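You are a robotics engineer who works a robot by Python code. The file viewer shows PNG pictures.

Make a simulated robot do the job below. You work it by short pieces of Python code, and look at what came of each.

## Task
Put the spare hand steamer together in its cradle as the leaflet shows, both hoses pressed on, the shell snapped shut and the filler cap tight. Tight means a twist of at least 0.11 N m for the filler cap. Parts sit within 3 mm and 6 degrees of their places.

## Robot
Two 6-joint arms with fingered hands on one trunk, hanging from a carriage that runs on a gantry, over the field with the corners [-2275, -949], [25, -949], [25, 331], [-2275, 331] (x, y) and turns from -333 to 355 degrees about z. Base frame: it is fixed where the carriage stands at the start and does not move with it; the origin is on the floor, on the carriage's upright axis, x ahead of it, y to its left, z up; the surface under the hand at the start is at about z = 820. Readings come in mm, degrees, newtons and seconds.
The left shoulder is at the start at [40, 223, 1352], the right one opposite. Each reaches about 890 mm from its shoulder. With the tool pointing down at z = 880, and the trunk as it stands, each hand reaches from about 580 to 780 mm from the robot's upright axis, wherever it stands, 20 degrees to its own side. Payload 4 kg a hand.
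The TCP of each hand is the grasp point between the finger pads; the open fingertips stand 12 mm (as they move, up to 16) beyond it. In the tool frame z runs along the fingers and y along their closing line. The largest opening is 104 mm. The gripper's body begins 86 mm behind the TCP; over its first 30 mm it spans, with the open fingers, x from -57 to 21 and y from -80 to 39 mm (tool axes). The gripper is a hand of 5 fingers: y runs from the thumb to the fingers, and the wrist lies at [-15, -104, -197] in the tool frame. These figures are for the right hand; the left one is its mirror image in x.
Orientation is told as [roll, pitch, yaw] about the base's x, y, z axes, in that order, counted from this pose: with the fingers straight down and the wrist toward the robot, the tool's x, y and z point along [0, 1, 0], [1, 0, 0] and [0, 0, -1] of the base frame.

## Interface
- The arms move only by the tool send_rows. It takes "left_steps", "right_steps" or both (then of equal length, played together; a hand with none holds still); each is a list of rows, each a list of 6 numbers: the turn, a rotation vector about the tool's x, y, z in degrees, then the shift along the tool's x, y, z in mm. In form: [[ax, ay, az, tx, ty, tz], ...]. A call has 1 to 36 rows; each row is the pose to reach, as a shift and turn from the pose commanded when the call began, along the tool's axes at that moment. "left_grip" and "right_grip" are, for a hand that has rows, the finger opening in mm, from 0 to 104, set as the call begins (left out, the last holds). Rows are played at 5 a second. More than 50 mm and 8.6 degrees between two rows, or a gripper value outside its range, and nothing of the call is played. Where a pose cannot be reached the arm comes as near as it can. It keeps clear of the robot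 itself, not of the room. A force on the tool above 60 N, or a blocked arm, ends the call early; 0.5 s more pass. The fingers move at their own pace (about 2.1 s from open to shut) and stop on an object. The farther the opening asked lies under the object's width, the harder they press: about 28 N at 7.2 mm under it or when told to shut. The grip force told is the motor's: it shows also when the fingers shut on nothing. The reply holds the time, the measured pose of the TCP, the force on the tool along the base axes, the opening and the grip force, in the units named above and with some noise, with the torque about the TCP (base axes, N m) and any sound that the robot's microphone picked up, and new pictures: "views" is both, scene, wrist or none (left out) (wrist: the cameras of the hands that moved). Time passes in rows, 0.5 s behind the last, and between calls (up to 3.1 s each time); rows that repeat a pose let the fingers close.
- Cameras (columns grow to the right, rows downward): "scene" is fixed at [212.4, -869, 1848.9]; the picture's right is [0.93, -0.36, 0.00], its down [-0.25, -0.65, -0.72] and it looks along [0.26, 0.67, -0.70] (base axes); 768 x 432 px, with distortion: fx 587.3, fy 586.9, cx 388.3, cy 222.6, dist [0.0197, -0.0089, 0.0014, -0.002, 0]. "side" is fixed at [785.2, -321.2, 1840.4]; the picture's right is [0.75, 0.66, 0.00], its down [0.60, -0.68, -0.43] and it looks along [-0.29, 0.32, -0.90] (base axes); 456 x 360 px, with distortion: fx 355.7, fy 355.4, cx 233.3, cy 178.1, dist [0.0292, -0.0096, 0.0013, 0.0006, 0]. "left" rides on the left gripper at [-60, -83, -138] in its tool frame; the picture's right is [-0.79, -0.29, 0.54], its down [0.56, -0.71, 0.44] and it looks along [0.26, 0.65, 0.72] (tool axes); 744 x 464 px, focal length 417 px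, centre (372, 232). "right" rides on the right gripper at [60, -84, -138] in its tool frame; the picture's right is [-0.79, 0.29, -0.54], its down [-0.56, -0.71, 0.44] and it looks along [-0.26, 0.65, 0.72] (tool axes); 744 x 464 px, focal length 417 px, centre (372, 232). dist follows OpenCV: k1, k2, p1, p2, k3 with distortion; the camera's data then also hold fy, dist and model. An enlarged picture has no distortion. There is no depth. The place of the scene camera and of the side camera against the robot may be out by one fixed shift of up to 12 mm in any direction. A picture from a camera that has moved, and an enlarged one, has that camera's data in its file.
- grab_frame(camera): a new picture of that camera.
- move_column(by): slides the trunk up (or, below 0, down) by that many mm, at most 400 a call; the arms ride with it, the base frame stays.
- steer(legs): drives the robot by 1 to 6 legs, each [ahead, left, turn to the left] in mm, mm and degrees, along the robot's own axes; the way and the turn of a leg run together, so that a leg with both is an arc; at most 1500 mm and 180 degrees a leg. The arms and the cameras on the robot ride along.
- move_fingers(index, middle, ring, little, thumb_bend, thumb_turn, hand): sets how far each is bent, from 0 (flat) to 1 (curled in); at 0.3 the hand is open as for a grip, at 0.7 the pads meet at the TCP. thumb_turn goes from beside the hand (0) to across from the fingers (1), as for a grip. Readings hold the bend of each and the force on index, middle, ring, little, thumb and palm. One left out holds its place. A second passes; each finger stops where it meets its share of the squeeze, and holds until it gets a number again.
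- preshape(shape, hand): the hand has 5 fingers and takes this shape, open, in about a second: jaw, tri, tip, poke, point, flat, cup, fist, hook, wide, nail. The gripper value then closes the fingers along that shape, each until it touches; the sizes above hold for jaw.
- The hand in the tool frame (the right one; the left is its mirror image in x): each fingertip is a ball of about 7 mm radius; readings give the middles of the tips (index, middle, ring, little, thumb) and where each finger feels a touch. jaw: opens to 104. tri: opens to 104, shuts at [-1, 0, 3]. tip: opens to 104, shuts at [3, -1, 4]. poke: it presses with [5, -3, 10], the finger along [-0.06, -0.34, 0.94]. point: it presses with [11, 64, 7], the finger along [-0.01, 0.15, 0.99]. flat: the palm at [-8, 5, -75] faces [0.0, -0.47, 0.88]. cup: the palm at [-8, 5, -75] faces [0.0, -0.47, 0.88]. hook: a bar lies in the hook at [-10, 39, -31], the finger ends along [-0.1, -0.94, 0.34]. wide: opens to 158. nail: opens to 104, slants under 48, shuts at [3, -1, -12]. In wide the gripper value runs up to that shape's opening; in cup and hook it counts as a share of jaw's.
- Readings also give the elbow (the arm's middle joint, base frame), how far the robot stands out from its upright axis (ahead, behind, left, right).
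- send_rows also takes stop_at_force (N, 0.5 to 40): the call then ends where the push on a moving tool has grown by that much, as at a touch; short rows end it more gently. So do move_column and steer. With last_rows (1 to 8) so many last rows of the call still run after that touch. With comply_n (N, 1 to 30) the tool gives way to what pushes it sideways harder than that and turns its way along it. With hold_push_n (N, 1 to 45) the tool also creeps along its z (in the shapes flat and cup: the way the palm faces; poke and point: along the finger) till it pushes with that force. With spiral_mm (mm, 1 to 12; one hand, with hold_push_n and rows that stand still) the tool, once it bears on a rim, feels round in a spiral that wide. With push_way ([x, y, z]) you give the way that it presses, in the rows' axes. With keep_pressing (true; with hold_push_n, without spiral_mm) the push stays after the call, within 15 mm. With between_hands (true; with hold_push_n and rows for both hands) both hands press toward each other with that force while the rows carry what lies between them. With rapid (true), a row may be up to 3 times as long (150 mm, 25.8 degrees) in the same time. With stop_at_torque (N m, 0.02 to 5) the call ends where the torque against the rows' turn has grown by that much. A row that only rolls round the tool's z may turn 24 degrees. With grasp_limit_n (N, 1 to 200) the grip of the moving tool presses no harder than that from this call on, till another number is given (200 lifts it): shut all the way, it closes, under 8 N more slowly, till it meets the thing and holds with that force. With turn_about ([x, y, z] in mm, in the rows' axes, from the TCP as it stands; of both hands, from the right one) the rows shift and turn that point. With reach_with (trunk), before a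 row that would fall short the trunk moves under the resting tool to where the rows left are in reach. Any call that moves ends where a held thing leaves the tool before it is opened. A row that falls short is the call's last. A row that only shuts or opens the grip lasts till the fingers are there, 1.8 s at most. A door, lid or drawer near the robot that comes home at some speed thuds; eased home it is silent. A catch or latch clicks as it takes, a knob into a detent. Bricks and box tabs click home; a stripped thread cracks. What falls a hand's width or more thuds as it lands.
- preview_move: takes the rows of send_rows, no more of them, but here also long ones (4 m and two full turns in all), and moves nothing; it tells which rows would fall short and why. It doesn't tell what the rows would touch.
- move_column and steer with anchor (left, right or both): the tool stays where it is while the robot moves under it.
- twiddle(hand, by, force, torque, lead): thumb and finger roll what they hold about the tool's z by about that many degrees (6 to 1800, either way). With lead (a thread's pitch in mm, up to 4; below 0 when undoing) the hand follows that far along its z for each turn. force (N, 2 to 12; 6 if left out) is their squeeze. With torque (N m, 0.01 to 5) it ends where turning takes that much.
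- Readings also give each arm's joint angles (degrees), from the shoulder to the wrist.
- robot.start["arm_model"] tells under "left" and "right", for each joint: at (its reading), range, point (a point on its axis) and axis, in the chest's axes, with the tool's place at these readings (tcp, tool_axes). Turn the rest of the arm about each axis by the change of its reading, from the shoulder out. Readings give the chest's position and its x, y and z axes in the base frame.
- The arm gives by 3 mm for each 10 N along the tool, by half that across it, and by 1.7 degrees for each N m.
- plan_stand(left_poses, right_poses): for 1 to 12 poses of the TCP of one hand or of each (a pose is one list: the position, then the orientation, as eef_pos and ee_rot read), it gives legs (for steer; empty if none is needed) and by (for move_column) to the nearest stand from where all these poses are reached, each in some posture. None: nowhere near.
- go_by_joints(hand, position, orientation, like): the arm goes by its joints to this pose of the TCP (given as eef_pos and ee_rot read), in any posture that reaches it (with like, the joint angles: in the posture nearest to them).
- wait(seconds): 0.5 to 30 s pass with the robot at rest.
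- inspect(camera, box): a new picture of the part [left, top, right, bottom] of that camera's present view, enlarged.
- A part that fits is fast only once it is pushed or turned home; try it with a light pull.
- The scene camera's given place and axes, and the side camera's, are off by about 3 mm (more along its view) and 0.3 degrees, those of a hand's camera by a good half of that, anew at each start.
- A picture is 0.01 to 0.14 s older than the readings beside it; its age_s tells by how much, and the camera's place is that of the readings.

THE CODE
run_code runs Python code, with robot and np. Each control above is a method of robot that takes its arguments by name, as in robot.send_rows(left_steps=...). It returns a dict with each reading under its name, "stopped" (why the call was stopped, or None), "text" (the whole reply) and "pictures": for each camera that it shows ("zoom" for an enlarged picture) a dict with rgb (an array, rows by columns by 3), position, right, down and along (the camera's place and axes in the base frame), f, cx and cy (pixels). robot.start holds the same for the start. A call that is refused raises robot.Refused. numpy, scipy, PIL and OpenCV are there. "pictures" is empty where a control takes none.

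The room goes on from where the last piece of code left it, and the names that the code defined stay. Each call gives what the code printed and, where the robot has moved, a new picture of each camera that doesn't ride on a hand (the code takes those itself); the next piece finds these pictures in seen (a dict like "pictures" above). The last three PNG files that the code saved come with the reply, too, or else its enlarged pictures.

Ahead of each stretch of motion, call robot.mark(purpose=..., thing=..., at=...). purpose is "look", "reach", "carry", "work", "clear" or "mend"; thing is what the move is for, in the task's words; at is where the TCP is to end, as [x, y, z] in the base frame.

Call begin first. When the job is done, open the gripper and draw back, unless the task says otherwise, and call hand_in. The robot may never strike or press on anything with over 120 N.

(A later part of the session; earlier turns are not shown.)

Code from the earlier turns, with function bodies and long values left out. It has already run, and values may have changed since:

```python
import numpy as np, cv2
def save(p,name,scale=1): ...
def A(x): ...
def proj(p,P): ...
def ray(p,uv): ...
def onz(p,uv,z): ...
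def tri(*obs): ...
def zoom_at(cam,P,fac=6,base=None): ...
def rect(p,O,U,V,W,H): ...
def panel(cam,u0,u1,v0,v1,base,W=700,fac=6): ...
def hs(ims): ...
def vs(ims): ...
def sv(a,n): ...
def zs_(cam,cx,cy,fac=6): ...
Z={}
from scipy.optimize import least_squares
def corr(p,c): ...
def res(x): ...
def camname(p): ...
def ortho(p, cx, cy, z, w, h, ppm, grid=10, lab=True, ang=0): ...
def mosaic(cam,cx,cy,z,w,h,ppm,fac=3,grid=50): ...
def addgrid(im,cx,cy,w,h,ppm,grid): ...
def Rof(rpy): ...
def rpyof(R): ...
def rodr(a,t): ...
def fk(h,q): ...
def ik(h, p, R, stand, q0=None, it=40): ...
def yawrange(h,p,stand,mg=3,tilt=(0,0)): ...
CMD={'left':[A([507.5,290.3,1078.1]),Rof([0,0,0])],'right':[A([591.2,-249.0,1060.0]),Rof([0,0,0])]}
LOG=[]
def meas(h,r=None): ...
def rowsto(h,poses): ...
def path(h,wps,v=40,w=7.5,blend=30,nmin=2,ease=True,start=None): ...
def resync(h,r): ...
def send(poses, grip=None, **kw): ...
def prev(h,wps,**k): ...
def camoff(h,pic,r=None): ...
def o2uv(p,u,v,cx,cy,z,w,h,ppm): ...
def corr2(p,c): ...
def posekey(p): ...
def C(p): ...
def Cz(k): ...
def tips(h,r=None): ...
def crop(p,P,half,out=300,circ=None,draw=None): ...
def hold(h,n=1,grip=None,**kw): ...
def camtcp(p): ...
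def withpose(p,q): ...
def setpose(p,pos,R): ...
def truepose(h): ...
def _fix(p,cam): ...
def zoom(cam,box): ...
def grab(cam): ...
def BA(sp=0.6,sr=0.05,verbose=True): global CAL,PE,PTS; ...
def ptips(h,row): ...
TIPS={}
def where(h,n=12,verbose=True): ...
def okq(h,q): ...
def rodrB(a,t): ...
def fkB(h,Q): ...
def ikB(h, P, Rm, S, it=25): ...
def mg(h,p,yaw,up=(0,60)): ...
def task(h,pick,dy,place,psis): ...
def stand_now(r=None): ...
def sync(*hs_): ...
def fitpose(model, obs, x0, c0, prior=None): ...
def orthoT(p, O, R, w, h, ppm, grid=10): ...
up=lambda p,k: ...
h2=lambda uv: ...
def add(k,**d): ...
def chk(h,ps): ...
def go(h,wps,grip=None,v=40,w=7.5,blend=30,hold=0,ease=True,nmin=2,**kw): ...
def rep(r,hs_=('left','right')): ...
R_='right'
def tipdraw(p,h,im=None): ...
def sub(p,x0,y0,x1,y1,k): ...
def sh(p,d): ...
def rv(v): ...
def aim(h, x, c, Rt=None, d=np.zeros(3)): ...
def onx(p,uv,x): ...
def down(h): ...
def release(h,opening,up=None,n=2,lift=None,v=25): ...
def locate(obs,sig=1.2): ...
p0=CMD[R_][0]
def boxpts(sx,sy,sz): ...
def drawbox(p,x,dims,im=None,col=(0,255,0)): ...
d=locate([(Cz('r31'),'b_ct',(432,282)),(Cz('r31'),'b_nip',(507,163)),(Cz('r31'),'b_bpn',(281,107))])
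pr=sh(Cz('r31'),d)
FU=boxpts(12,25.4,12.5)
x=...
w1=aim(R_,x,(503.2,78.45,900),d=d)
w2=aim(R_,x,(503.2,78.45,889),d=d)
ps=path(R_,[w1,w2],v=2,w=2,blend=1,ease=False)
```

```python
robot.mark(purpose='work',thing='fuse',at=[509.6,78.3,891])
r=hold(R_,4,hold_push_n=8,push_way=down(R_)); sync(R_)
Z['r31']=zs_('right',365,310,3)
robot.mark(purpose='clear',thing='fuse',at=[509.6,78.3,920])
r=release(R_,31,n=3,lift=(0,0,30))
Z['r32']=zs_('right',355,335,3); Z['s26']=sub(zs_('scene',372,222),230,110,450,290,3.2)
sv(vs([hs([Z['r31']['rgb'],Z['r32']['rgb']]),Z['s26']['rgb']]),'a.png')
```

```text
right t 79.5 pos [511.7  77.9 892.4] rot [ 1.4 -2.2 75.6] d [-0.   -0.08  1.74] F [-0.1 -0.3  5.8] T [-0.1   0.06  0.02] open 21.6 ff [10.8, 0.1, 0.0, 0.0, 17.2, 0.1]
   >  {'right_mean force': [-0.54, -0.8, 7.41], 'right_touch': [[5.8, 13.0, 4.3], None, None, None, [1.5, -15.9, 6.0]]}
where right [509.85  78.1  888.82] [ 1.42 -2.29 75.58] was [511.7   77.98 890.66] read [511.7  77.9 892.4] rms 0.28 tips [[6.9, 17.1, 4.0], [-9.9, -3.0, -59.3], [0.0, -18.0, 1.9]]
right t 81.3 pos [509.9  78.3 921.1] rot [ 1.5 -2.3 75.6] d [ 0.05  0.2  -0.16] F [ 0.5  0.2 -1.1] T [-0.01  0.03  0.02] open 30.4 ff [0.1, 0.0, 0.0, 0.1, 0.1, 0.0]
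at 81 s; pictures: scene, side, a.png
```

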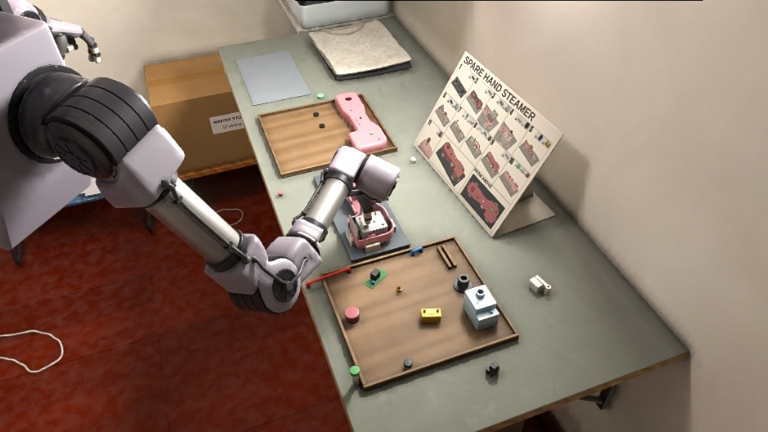

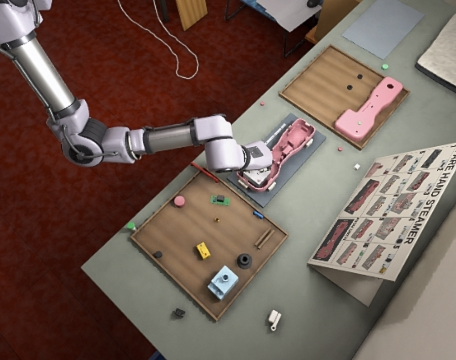

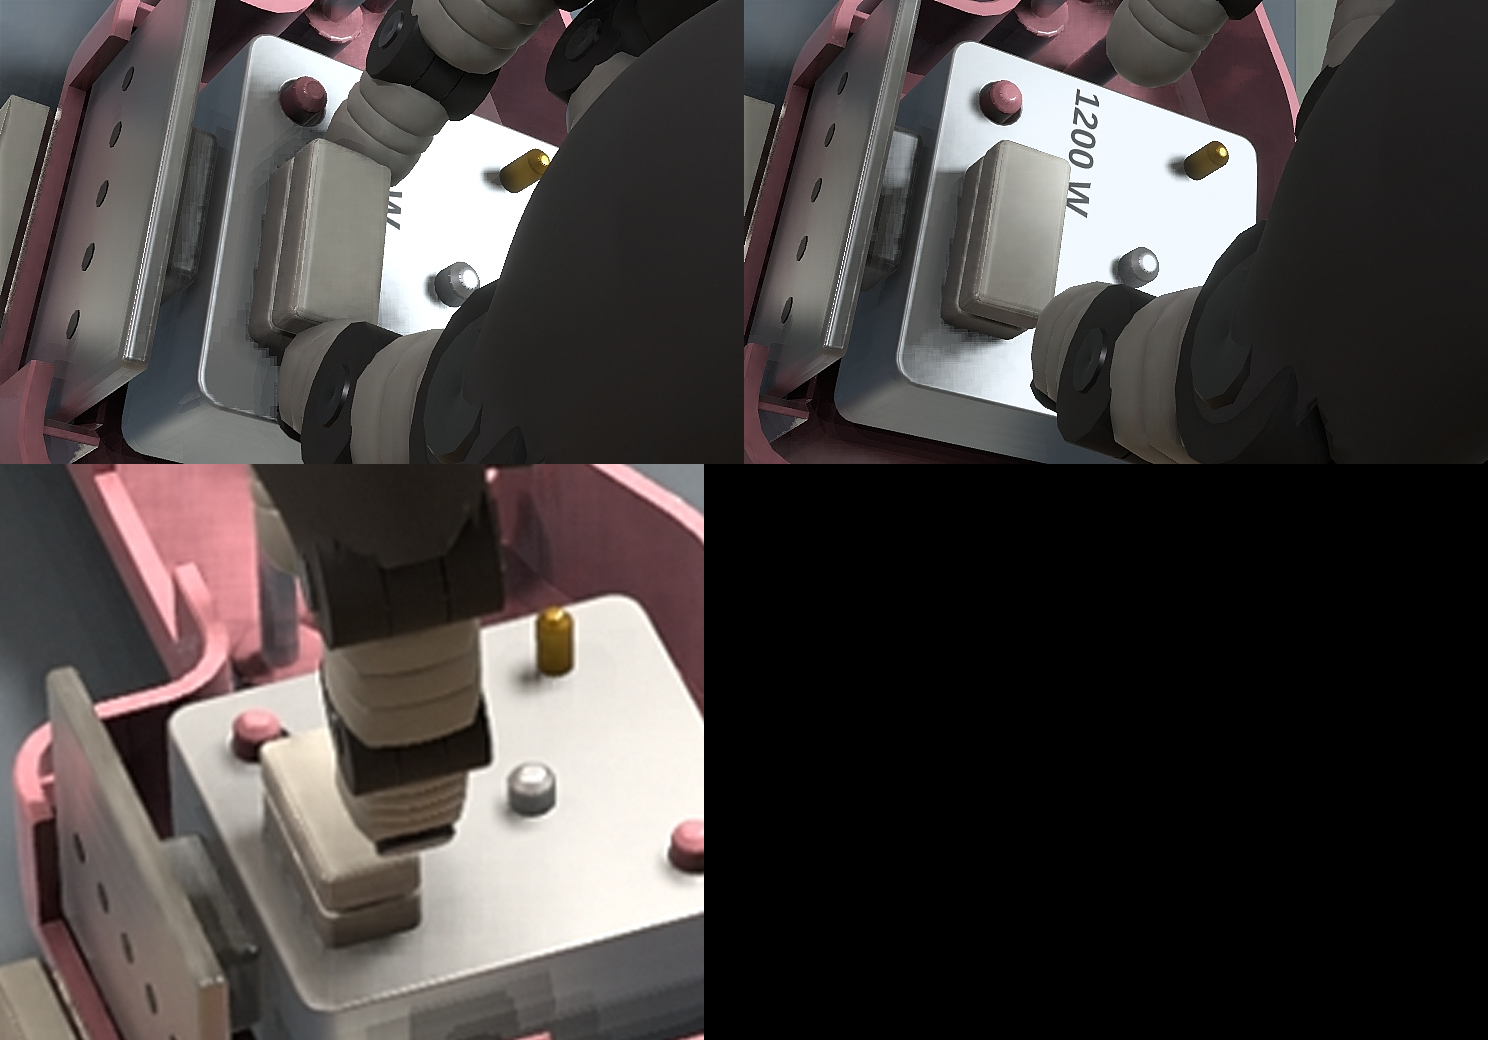

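```python
def tcpfor(mid,psi,off=(3.0,-0.3)):
    R=Rof([0,0,psi]); return A(mid)-R@A([off[0],off[1],0])
robot.mark(purpose='reach',thing='thermostat',at=[469.9,-282,836])
pk=tcpfor((469.85,-279.3,858),-5)
r=go(R_,[((505,60,935),None),(pk+A([0,0,45]),(0,0,-5)),(pk,None)],grip=29); sync(R_)
Z['r33']=zs_('right',350,330,3.5); Z['s27']=sub(zs_('scene',372,222),250,140,470,320,3); Z['d35']=sub(zs_('side',255,172),130,110,310,270,3.4)
a=ortho(Cz('r33'),470,-279,836.7,40,40,13.5,2,lab=False); addgrid(a,470,-279,40,40,13.5,4)
xf=[503.2,78.45,892.0,0,0,0]
sv(hs([a,drawbox(Cz('s27'),xf,(12,25.4,12.5)),drawbox(Cz('d35'),xf,(12,25.4,12.5))]),'a.png')
```

```text
right t 84.7 pos [ 469.7 -282.7  858.6] rot [ 0.  -0.1 -4.9] d [-0.19 -0.39  0.6 ] F [ 0.5  0.5 -0.5] T [ 0.02 -0.04  0.01] open 28.8 ff [0.0, 0.0, 0.1, 0.0, 0.0, 0.0]
where right [ 469.57 -282.37  858.06] [ 0.02  0.07 -5.  ] was [ 469.89 -282.31  858.  ] read [ 469.7 -282.7  858.6] rms 0.26 tips [[7.0, 21.1, 4.2], [-10.0, -3.9, -47.1], [0.1, -22.9, 3.0]]
at 85 s; pictures: scene, side, a.png
```

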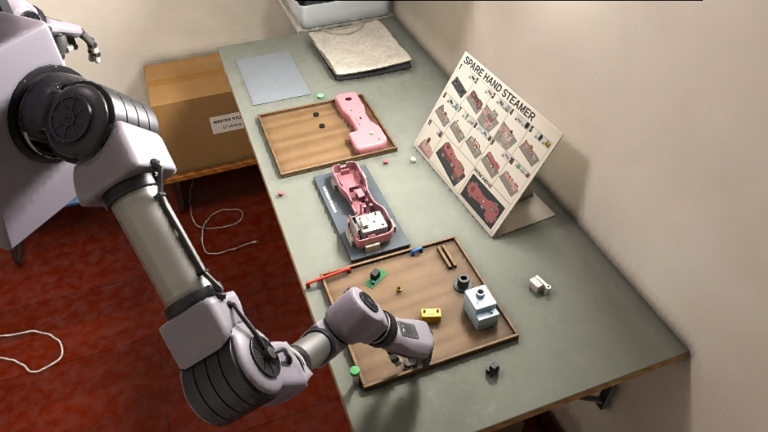

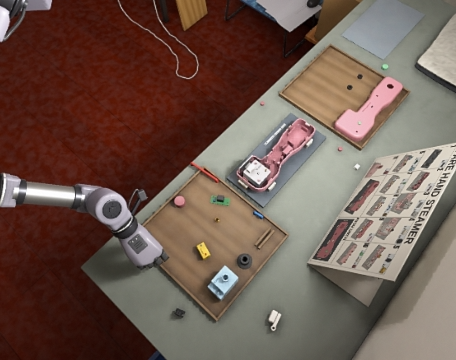

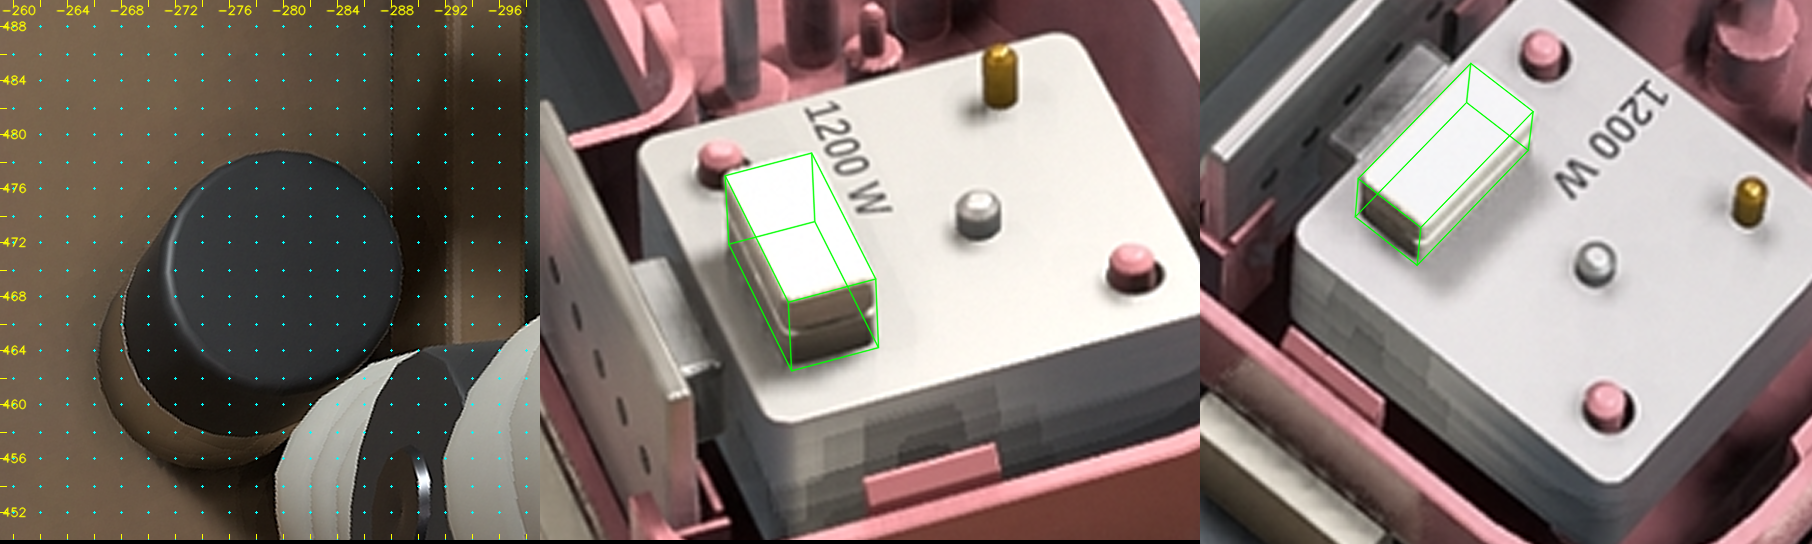

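```python
r=go(R_,[(tcpfor((469.9,-279.8,835.8),-5),(0,0,-5))],v=12)
assert np.linalg.norm(r['right_contact_force'])<5
r=hold(R_,2,grip=0,grasp_limit_n=12); sync(R_)
Z['r34']=zs_('right',365,310,4)
c=CMD[R_][0]; a=ortho(Cz('r34'),470,-279,836.7,40,40,11.6,2,lab=False); addgrid(a,470,-279,40,40,11.6,4)
sv(hs([Z['r34']['rgb'],a]),'a.png')
```

```text
right t 85.8 pos [ 470.3 -283.7  838.3] rot [ 0.1 -0.1 -4.9] d [ 0.36 -0.89  2.5 ] F [-0.3 -0.3  8.4] T [0.03 0.09 0.01] open 29.1 ff [2.2, 0.1, 0.1, 0.1, 4.9, 0.0]
   >  {'right_touch': [[11.6, 21.1, 11.9], None, None, None, [3.9, -26.6, 12.3]]}
Traceback (most recent call last):
  File "code84", line 3, in <module>
    assert np.linalg.norm(r['right_contact_force'])<5
           ^^^^^^^^^^^^^^^^^^^^^^^^^^^^^^^^^^^^^^^^^^
AssertionError
at 86 s; pictures: scene, side
```

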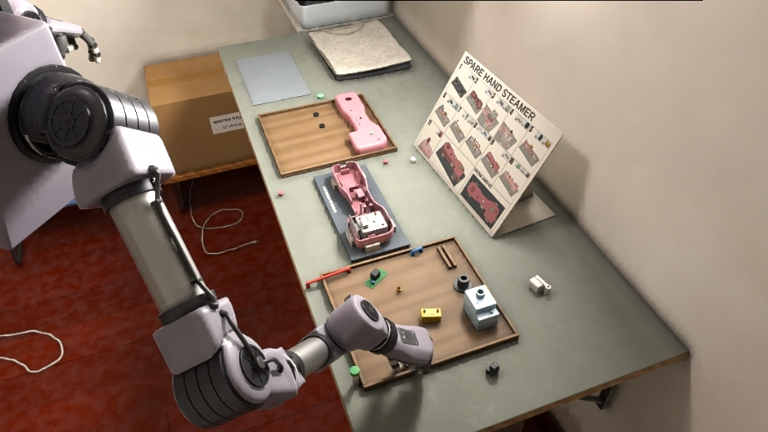

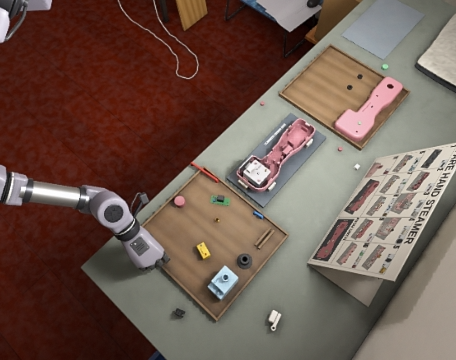

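```python
p,R=CMD[R_]; q=p+A([0,0,3.4])
r=send({R_:[(q,R)]}); 
r=hold(R_,2,grip=0,grasp_limit_n=12); sync(R_)
Z['r34']=zs_('right',365,310,4)
a=ortho(Cz('r34'),470,-279,837.5,40,40,11.6,2,lab=False); addgrid(a,470,-279,40,40,11.6,4)
sv(hs([Z['r34']['rgb'],a]),'a.png')
```

```text
right t 86.4 pos [ 470.1 -282.3  838.7] rot [ 0.  -0.1 -4.9] d [ 0.16  0.51 -0.5 ] F [ 0.7  0.8 -0.2] T [ 0.01  0.04 -0.01] open 28.9 ff [0.0, 0.1, 0.1, 0.0, 0.1, 0.1]
right t 88.1 pos [ 470.1 -282.3  838.8] rot [ 0.  -0.1 -4.9] d [ 0.16  0.51 -0.4 ] F [-0.2  0.  -0.2] T [-0.03 -0.03 -0.01] open 12.6 ff [10.7, 0.1, 0.1, 0.1, 10.8, 0.0]
   >  {'right_mean force': [0.18, -0.18, 0.32], 'right_touch': [[5.3, 7.1, 3.2], None, None, None, [0.6, -8.8, 2.8]]}
where right [ 469.99 -282.94  839.04] [-0.06 -0.01 -5.  ] was [ 469.94 -282.81  839.2 ] read [ 470.1 -282.3  838.8] rms 0.28 tips [[6.0, 11.0, 4.0], [-10.0, -4.0, -54.0], [-1.8, -13.9, 1.8]]
at 88 s; pictures: scene, side, a.png
```

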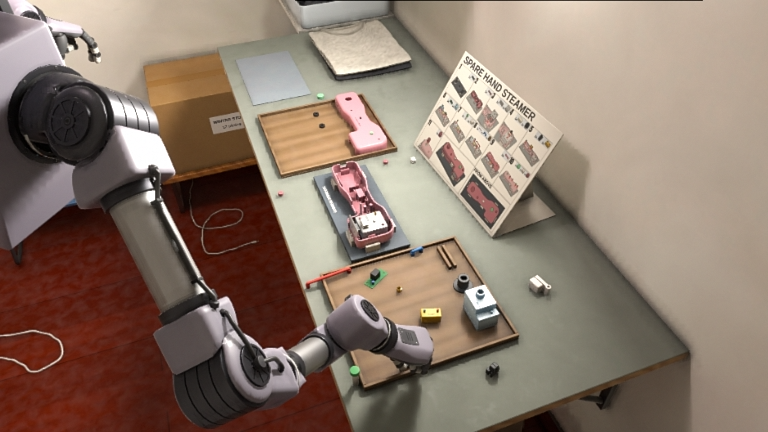

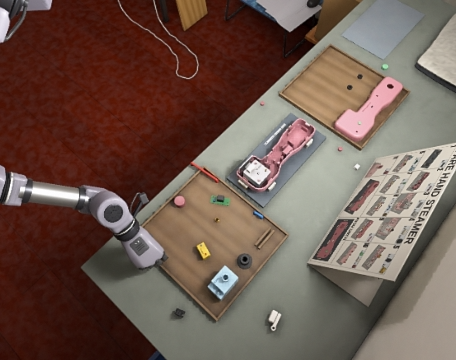

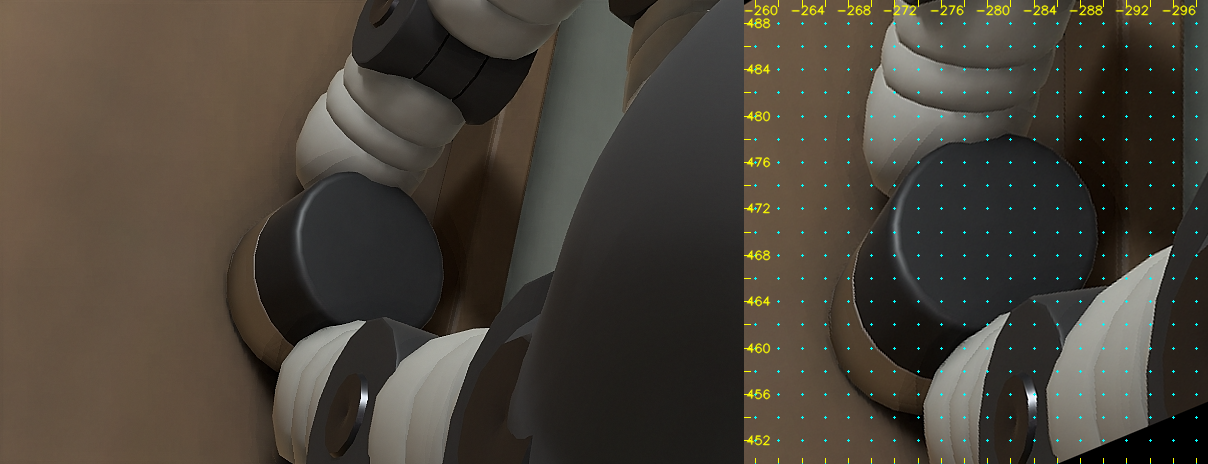

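```python
robot.mark(purpose='carry',thing='thermostat',at=[531.5,84,893])
p0=CMD[R_][0]; pl=tcpfor((529.0,82.85,903),89,(2.5,-1.35))
r=go(R_,[(p0+A([0,0,60]),None),(pl+A([0,-15,35]),(0,0,89)),(pl+A([0,0,22]),None),(pl,None)],blend=[30,20,10]); sync(R_)
Z['r35']=zs_('right',365,310,3); Z['s26']=sub(zs_('scene',372,222),270,110,490,290,3.2)
sv(hs([Z['r35']['rgb'],Z['s26']['rgb']]),'a.png')
```

```text
right t 91.9 pos [530.9  84.5 904.5] rot [ 0.3 -0.3 89.1] d [-0.62  0.34  1.5 ] F [-0.2  1.  -0.9] T [-0.01  0.05  0.03] open 11.9 ff [11.2, 0.1, 0.0, 0.0, 11.3, 0.0]
   >  {'right_touch': [[4.9, 7.4, 3.9], None, None, None, [1.2, -10.2, 3.0]]}
where right [531.62  84.21 903.5 ] [-0.04 -0.02 88.97] was [531.52  84.16 903.  ] read [530.9  84.5 904.5] rms 0.28 tips [[6.0, 11.2, 4.0], [-10.1, -1.9, -57.9], [0.1, -13.9, 3.2]]
at 92 s; pictures: scene, side, a.png
```

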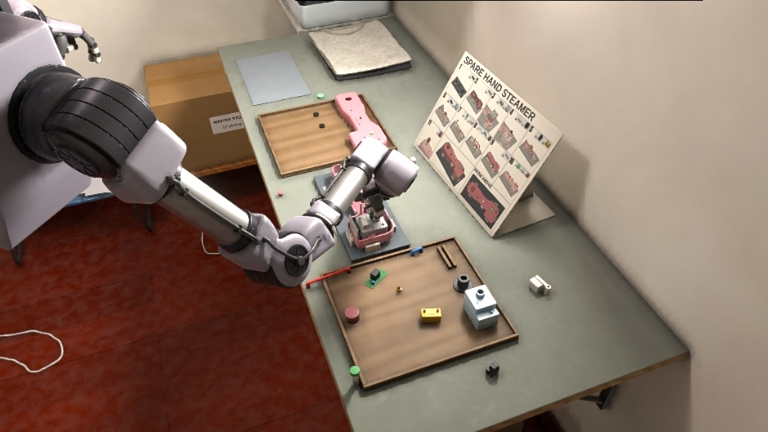

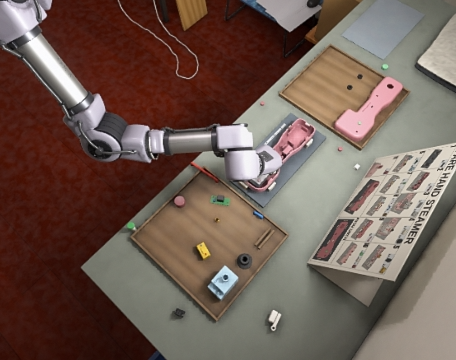

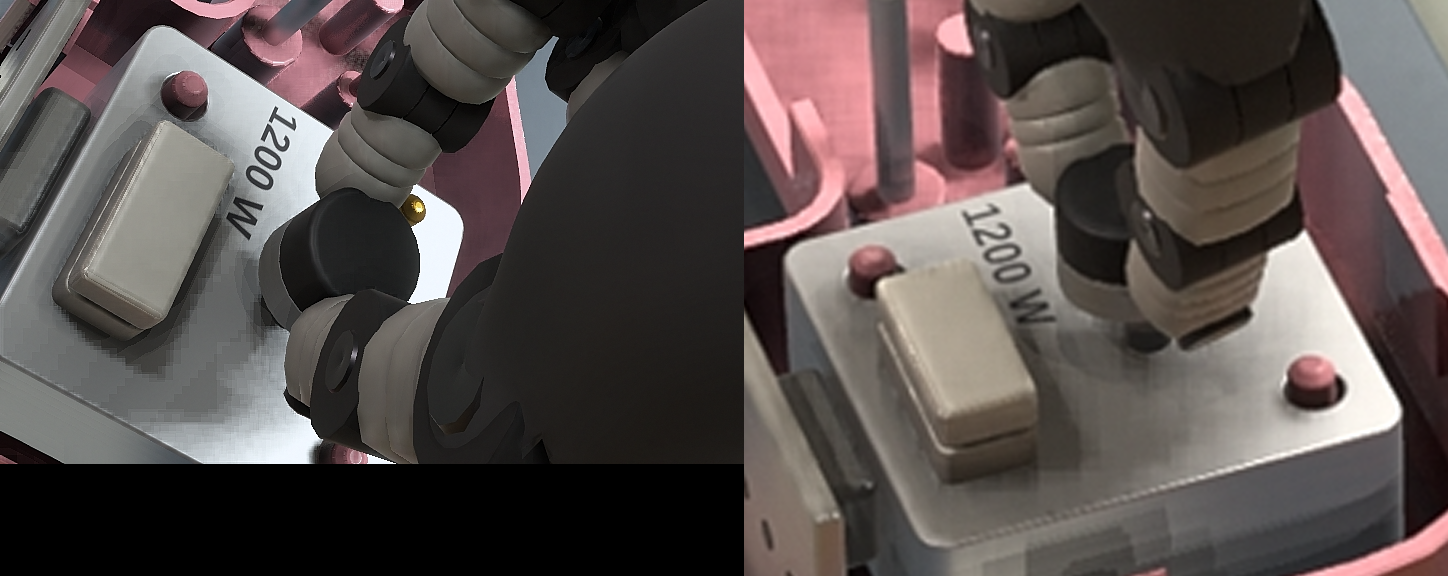

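```python
TH=np.linspace(0,2*np.pi,181)
def circ(r,z,c=(0,0)): return np.stack([c[0]+r*np.cos(TH),c[1]+r*np.sin(TH),np.full_like(TH,z)],1)
def segdist(U,uv):
    a=U[:-1];b=U[1:];v=b-a;t=np.clip(((uv-a)*v).sum(1)/((v*v).sum(1)+1e-12),0,1);e=a+t[:,None]*v-uv;n=np.linalg.norm(e,axis=1);i=n.argmin()
    return np.sign(v[i,0]*e[i,1]-v[i,1]*e[i,0])*n[i]
def fitc(curves,obs,x0,prior,ex0=(),exs=()):
    # curves(ex)->dict name->Nx3 (or single point); obs: (pic,name,[uv...])
    def res(x):
        cv=curves(x[6:]); R=rv(x[3:6]); out=[]
        for p,n,uvs in obs:
            P=np.atleast_2d(A(cv[n]))@R.T+x[:3]; U=proj(p,P); mm=np.linalg.norm(P.mean(0)-p['position'])/p['f']
            for uv in uvs:
                if len(U)==1: out+=list((U[0]-A(uv))*mm)
                else: out.append(segdist(U,A(uv))*mm)
        return np.concatenate([out,(x-X0)/A(list(prior)+list(exs))*0.25])
    X0=A(list(x0)+list(ex0)); s=least_squares(res,X0,diff_step=None,x_scale=1.0); print('fit',s.x,'res',np.round(s.fun[:-len(X0)],1).tolist()); return s.x
def drawc(p,cv,x,im=None,col=(0,255,0)):
    im=np.asarray(p['rgb']).astype('uint8').copy() if im is None else im
    for P in cv.values():
        U=proj(p,np.atleast_2d(A(P))@rv(x[3:6]).T+A(x[:3]))
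        if len(U)==1: cv2.drawMarker(im,tuple(U[0].astype(int)),col,cv2.MARKER_CROSS,8,1)
        else: cv2.polylines(im,[(U*16).astype(np.int32)],False,col,1,cv2.LINE_AA,4)
    return im
d=locate([(Cz('r35'),'b_nip',(416,206)),(Cz('r35'),'b_bpn',(187,85)),(Cz('r35'),'b_bpf',(352,458))])
pr=sh(Cz('r35'),d); ps_=Cz('s26')
cyl=lambda e:dict(t=circ(8.8,0),m=circ(9,-e[0]),b=circ(9,-e[1]))
x=fitc(cyl,[(pr,'t',[(308,240),(400,205),(419,255),(409,293)]),(pr,'m',[(279,250),(295,303)]),(pr,'b',[(258,265),(270,312)]),(ps_,'t',[(313,190),(370,146)]),(ps_,'m',[(314,243),(350,277)]),(ps_,'b',[(314,287),(350,315),(385,322)])],[529,83,903,0,0,0],[5,5,3,4,4,.1],(8,13),(2,2))
print('bottom',x[:3]+rv(x[3:6])@A([0,0,-x[7]]))
sv(hs([drawc(pr,cyl(x[6:]),x),drawc(ps_,cyl(x[6:]),x)]),'a.png')
```

```text
hand off [-0.07  1.19  0.32] res [-0.0, -0.1, 0.4, -0.1, -0.4, 0.1]
fit [528.02  84.7  902.84  -0.52   0.97  -0.     7.35  13.63] res [-0.1, -0.4, -0.1, 0.1, -0.0, -0.2, 0.2, -0.1, -0.0, 0.3, 0.1, 0.2, -0.2, 0.1, -0.0]
bottom [527.79  84.57 889.22]
at 92 s; pictures: a.png
```

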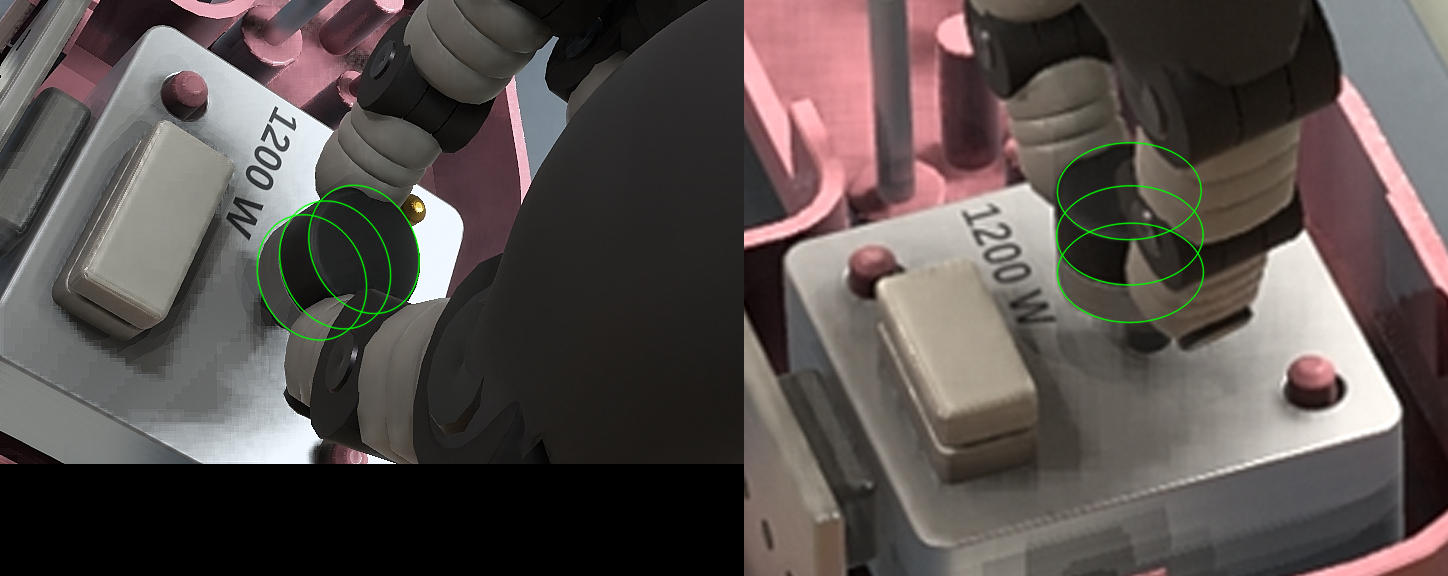

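```python
x6=x[:6].copy(); x6[1]+=0.2; x6[3:]*=0.5
w1=aim(R_,x6,(529.4,82.9,900.5),d=d); w2=aim(R_,x6,(529.4,82.9,890),d=d)
ps=path(R_,[w1,w2],v=2,w=2,blend=1,ease=False); chk(R_,ps)
r=send({R_:ps},stop_at_force=4); sync(R_); print('thermostat bottom z ~',CMD[R_][0][2]-w2[0][2]+890-13.6)
Z['r35']=zs_('right',365,310,3); Z['s26']=sub(zs_('scene',372,222),270,110,490,290,3.2)
sv(hs([Z['r35']['rgb'],Z['s26']['rgb']]),'a.png')
```

```text
right t 93.6 pos [531.3  83.2 898.2] rot [-0.4 -0.1 89. ] d [ 0.11  0.09 -0.03] F [ 0.7  0.6 -0.1] T [0.02 0.01 0.01] open 11.8 ff [11.5, 0.1, 0.0, 0.0, 11.5, 0.0]
   > stopped in row 6 (right hand): the force on the tool changed by as much as was asked; the commanded pose now lies on the row's line, as far along as the tool got {'right_touch': [[4.8, 6.5, 4.3], None, None, None, [0.8, -11.1, 3.5]]}
where right [533.1   82.17 897.73] [-0.52 -0.32 88.96] was [531.19  83.11 898.23] read [531.3  83.2 898.2] rms 0.28 tips [[5.9, 11.1, 4.2], [-9.7, -2.0, -57.9], [-0.0, -14.1, 3.1]]
thermostat bottom z ~ 883.4411402895189
at 94 s; pictures: scene, side, a.png
```

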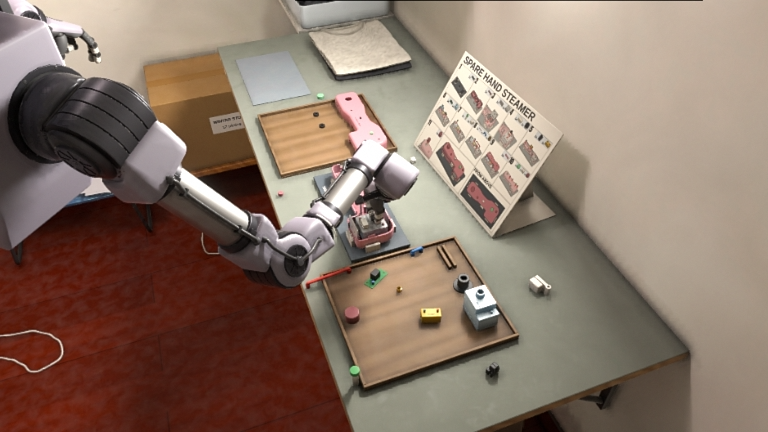

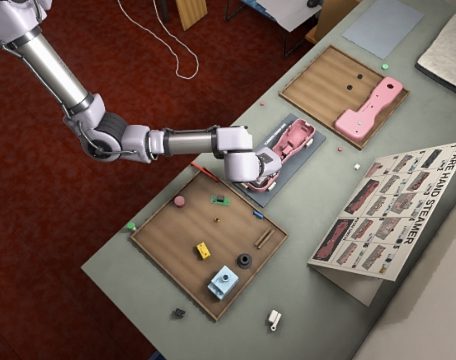

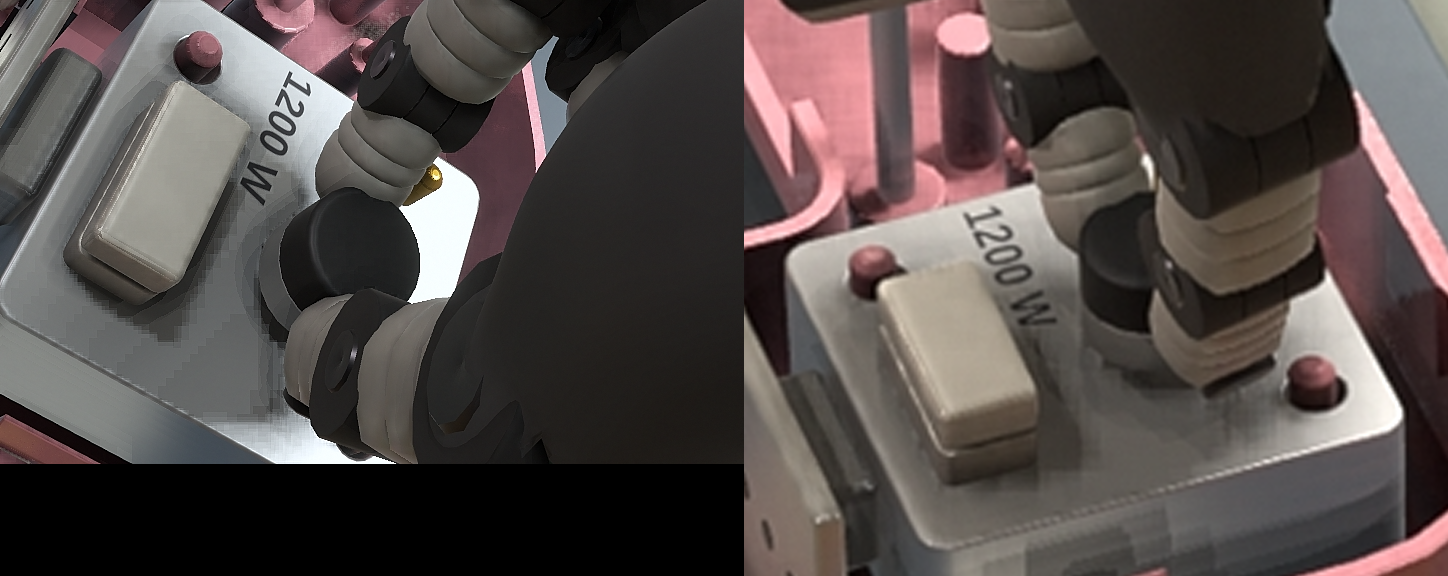

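```python
d=locate([(Cz('r35'),'b_nip',(436,174)),(Cz('r35'),'b_bpn',(204,45))])
pr=sh(Cz('r35'),d); ps_=Cz('s26')
ob=[(pr,'t',[(308,240),(400,205),(419,255),(409,293)]),(pr,'m',[(279,250),(295,303)]),(pr,'b',[(258,265),(270,312)]),(ps_,'t',[(336,240),(385,196)]),(ps_,'m',[(337,293),(380,328)]),(ps_,'b',[(338,335),(375,362),(410,368)])]
x=fitc(cyl,ob,[529,83,897,0,0,0],[5,5,3,2,2,.1],(7.4,13.6),(1,1)); print('bottom',x[:3]+rv(x[3:6])@A([0,0,-x[7]]))
Z['d35']=sub(zs_('side',255,172),130,110,310,270,3.4)
print(onz(Cz('s26'),(571,391),879.65),PTS['b_h1'])
sv(hs([drawc(ps_,cyl(x[6:]),x),drawc(Cz('d35'),cyl(x[6:]),x)]),'a.png')
```

```text
hand off [ 0.23  0.78 -0.72] res [-0.2, -0.3, 0.2, 0.3]
fit [529.67  81.88 896.47  -0.44   0.39   0.     7.23  13.29] res [-0.1, -0.4, -0.0, 0.2, -0.1, -0.2, 0.0, -0.2, 0.2, 0.3, 0.2, 0.2, -0.1, 0.2, 0.1]
bottom [529.58  81.78 883.17]
[545.15  65.91 879.65] [545.39  66.47 879.65]
at 94 s; pictures: a.png
```

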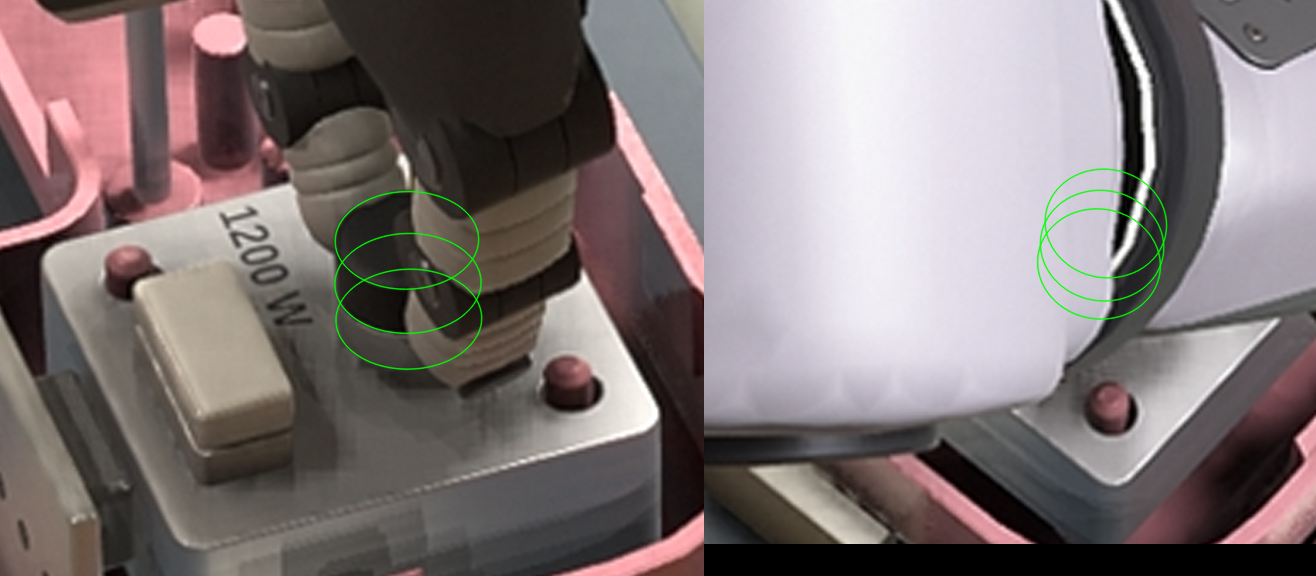

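```python
robot.mark(purpose='work',thing='thermostat',at=[532.7,82.6,893.5])
p,R=CMD[R_]; q=p+A([-0.45,0.5,0]); z0=p[2]
r=send({R_:[(q,R)]*6},hold_push_n=8,push_way=down(R_)); sync(R_)
Z['r35']=zs_('right',365,310,3); Z['s26']=sub(zs_('scene',372,222),270,110,490,290,3.2)
sv(hs([Z['r35']['rgb'],drawc(Cz('s26'),cyl(x[6:]),[529.1,82.3,879.6+13.3,0,0,0])]),'a.png')
```

```text
right t 95.1 pos [532.9  83.7 893.1] rot [-0.4 -0.2 89. ] d [-0.01 -0.08  1.98] F [ 0.  -0.5  6.6] T [0.   0.04 0.05] open 11.9 ff [12.8, 0.0, 0.1, 0.1, 12.9, 0.0]
   >  {'right_mean force': [-1.09, 0.14, 4.91], 'right_touch': [[5.4, 7.1, 4.4], None, None, None, [1.2, -10.3, 3.0]], 'heard': 'snap'}
where right [532.39  82.91 889.16] [-0.52 -0.28 88.99] was [532.91  83.78 891.12] read [532.9  83.7 893.1] rms 0.27 tips [[6.0, 11.0, 3.8], [-10.0, -2.0, -58.2], [-0.1, -15.0, 2.9]]
at 95 s; pictures: scene, side, a.png
```

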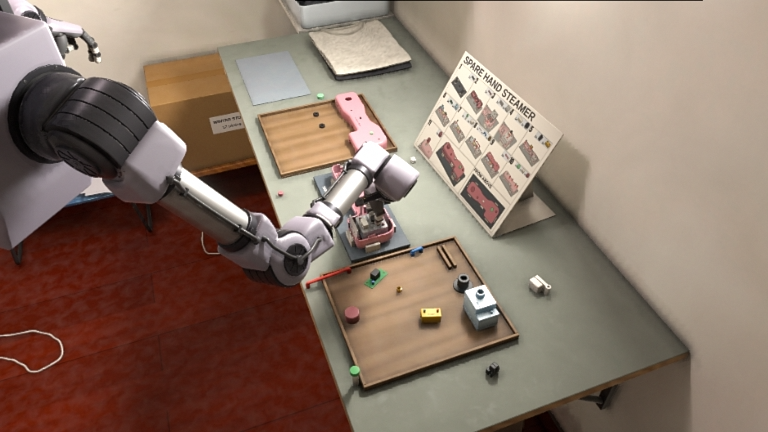

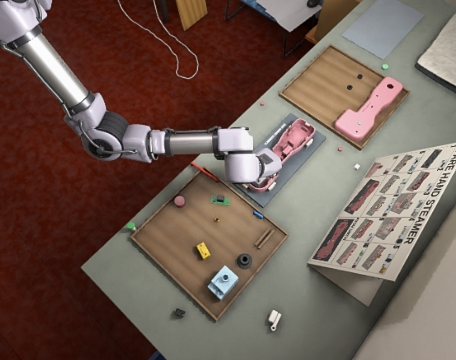

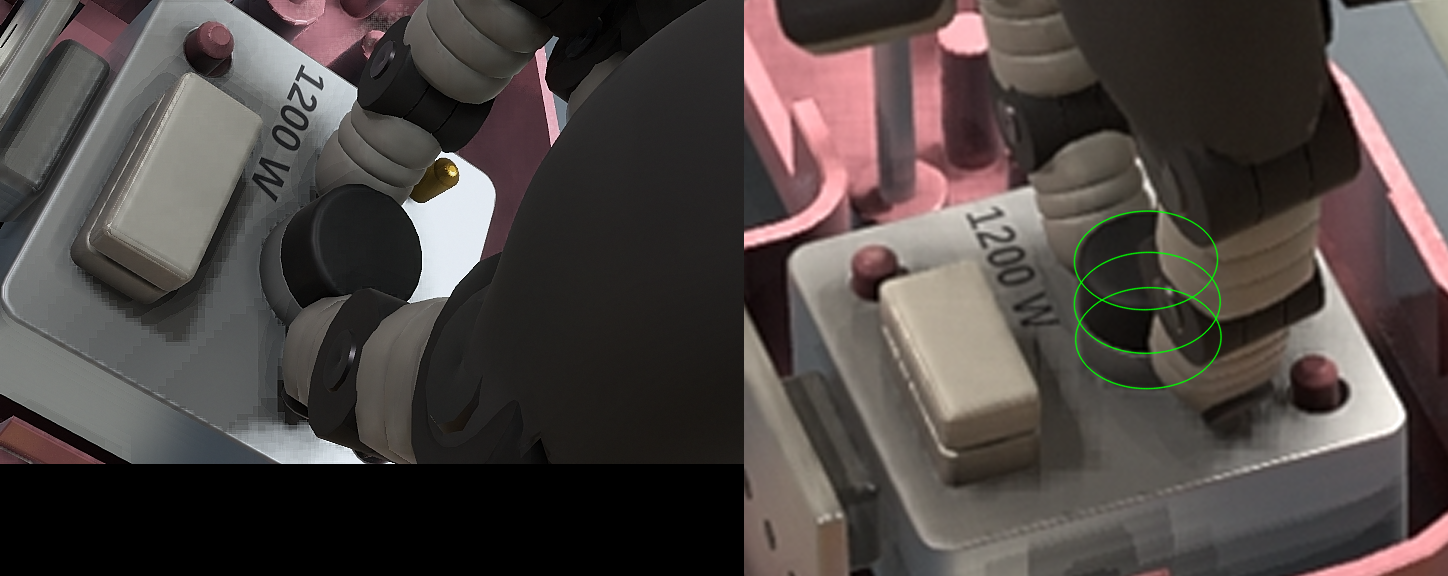

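```python
robot.mark(purpose='clear',thing='thermostat',at=[532.4,83,910])
r=release(R_,26,n=3,lift=(0,0,18),v=12); sync(R_)
robot.mark(purpose='work',thing='fuse',at=[510,58.5,904])
R=CMD[R_][1]; tip=R@TIPS[R_][0]; q=A([503.2,78.0,0])-tip*A([1,1,0])
r=go(R_,[(q+A([0,0,911]),None),(q+A([0,0,905.5]),None)],v=12,blend=5)
r=hold(R_,6,hold_push_n=14,push_way=down(R_)); sync(R_)
Z['s26']=sub(zs_('scene',372,222),270,110,490,290,3.2); Z['r35']=zs_('right',365,280,3)
sv(hs([Z['r35']['rgb'],drawbox(Cz('s26'),[503.2,77.9,892.0,0,0,0],(12,25.4,12.5))]),'a.png')
```

```text
right t 96.8 pos [531.5  83.5 908.3] rot [-0.5 -0.2 89. ] d [-0.89  0.59 -1.63] F [0.4 0.2 0. ] T [-0.05  0.01  0.02] open 25.3 ff [0.1, 0.1, 0.0, 0.0, 0.0, 0.1]
where right [532.45  83.   909.86] [-0.53 -0.28 88.97] was [532.39  82.91 909.93] read [531.5  83.5 908.3] rms 0.28 tips [[7.0, 18.9, 3.9], [-10.1, -4.2, -48.3], [-0.2, -21.0, 2.9]]
right t 98.3 pos [509.4  56.9 905.3] rot [-0.4 -0.2 89. ] d [-0.4  -2.02 -0.2 ] F [-0.4  0.7  0.7] T [-0.02  0.01  0.01] open 25.3 ff [0.0, 0.1, 0.0, 0.0, 0.0, 0.0]
right t 100.0 pos [509.4  59.4 905. ] rot [-0.4 -0.8 89.2] d [-0.68 -0.39  4.57] F [-4.4 -2.4 15.2] T [0.23 0.24 0.14] open 25.4 ff [14.9, 0.0, 0.0, 0.0, 0.0, 0.1]
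   >  {'right_mean force': [-4.13, -0.57, 12.72], 'right_touch': [[10.6, 18.5, 11.2], None, None, None, None], 'heard': 'snap'}
where right [509.23  58.74 897.28] [-0.47 -0.3  88.96] was [510.08  59.79 900.43] read [509.4  59.4 905. ] rms 0.27 tips [[7.0, 17.1, 4.1], [-10.0, -4.1, -46.8], [-0.1, -21.1, 3.2]]
at 100 s; pictures: scene, side, a.png
```

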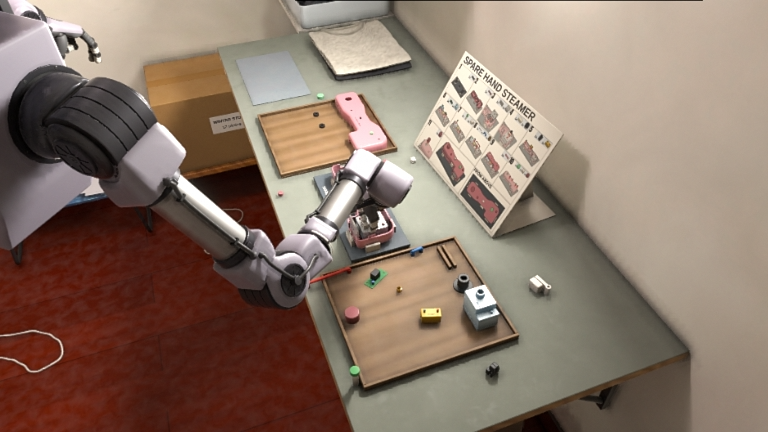

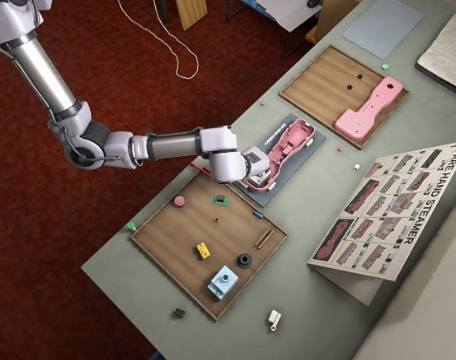

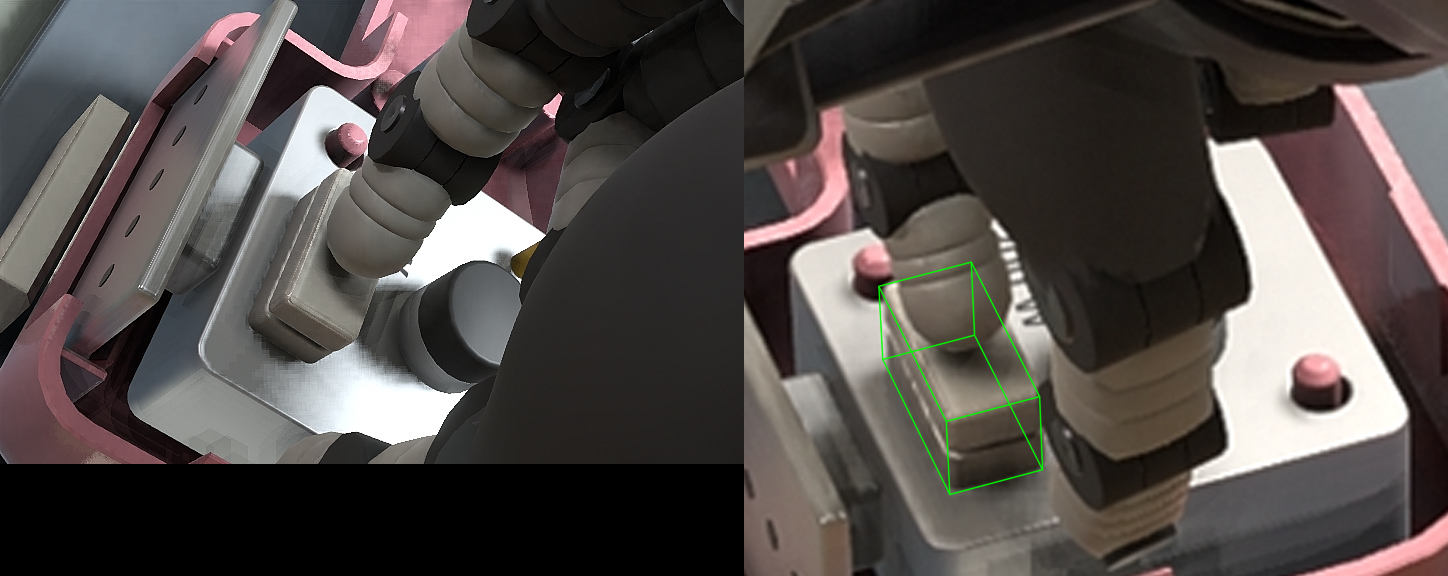

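```python
print([l for l in LOG[-1][1].split('\n') if 'heard' in l])
robot.mark(purpose='work',thing='nozzle plate',at=[489,66,903])
R=CMD[R_][1]; q=A([480.5,85.5,0])-(R@A([9.0,19,0]))*A([1,1,0]); p=CMD[R_][0]
r=go(R_,[(A([p[0],p[1],910]),None),(q+A([0,0,910]),None),(q+A([0,0,905]),None)],v=12,blend=4)
Z['r35']=zs_('right',365,280,3)
r=hold(R_,6,hold_push_n=15,push_way=down(R_)); sync(R_)
Z['s26']=sub(zs_('scene',365,222),230,110,450,290,3.2); Z['r36']=zs_('right',365,280,3)
sv(hs([Z['r36']['rgb'],Z['s26']['rgb']]),'a.png')
```

```text
['heard: snap']
right t 101.7 pos [490.1  64.3 905.7] rot [-0.4 -0.2 88.9] d [ 0.95 -2.04  0.7 ] F [0.2 0.4 0.3] T [ 0.03  0.   -0.01] open 26.4 ff [0.0, 0.0, 0.0, 0.0, 0.0, 0.0]
right t 103.4 pos [489.3  66.7 903.7] rot [-0.3 -1.  89.2] d [-0.46 -0.41  5.29] F [-3.  -2.4 17.6] T [0.31 0.24 0.08] open 22.1 ff [17.8, 0.0, 0.0, 0.1, 0.1, 0.0]
   >  {'right_mean force': [-2.69, -0.38, 13.42], 'right_touch': [[11.0, 16.6, 12.7], None, None, None, None]}
where right [489.2   65.29 895.33] [-0.58 -0.32 88.97] was [489.76  67.11 898.41] read [489.3  66.7 903.7] rms 0.28 tips [[7.1, 16.9, 3.8], [-9.9, -4.1, -47.2], [0.1, -20.9, 2.6]]
at 103 s; pictures: scene, side, a.png
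```

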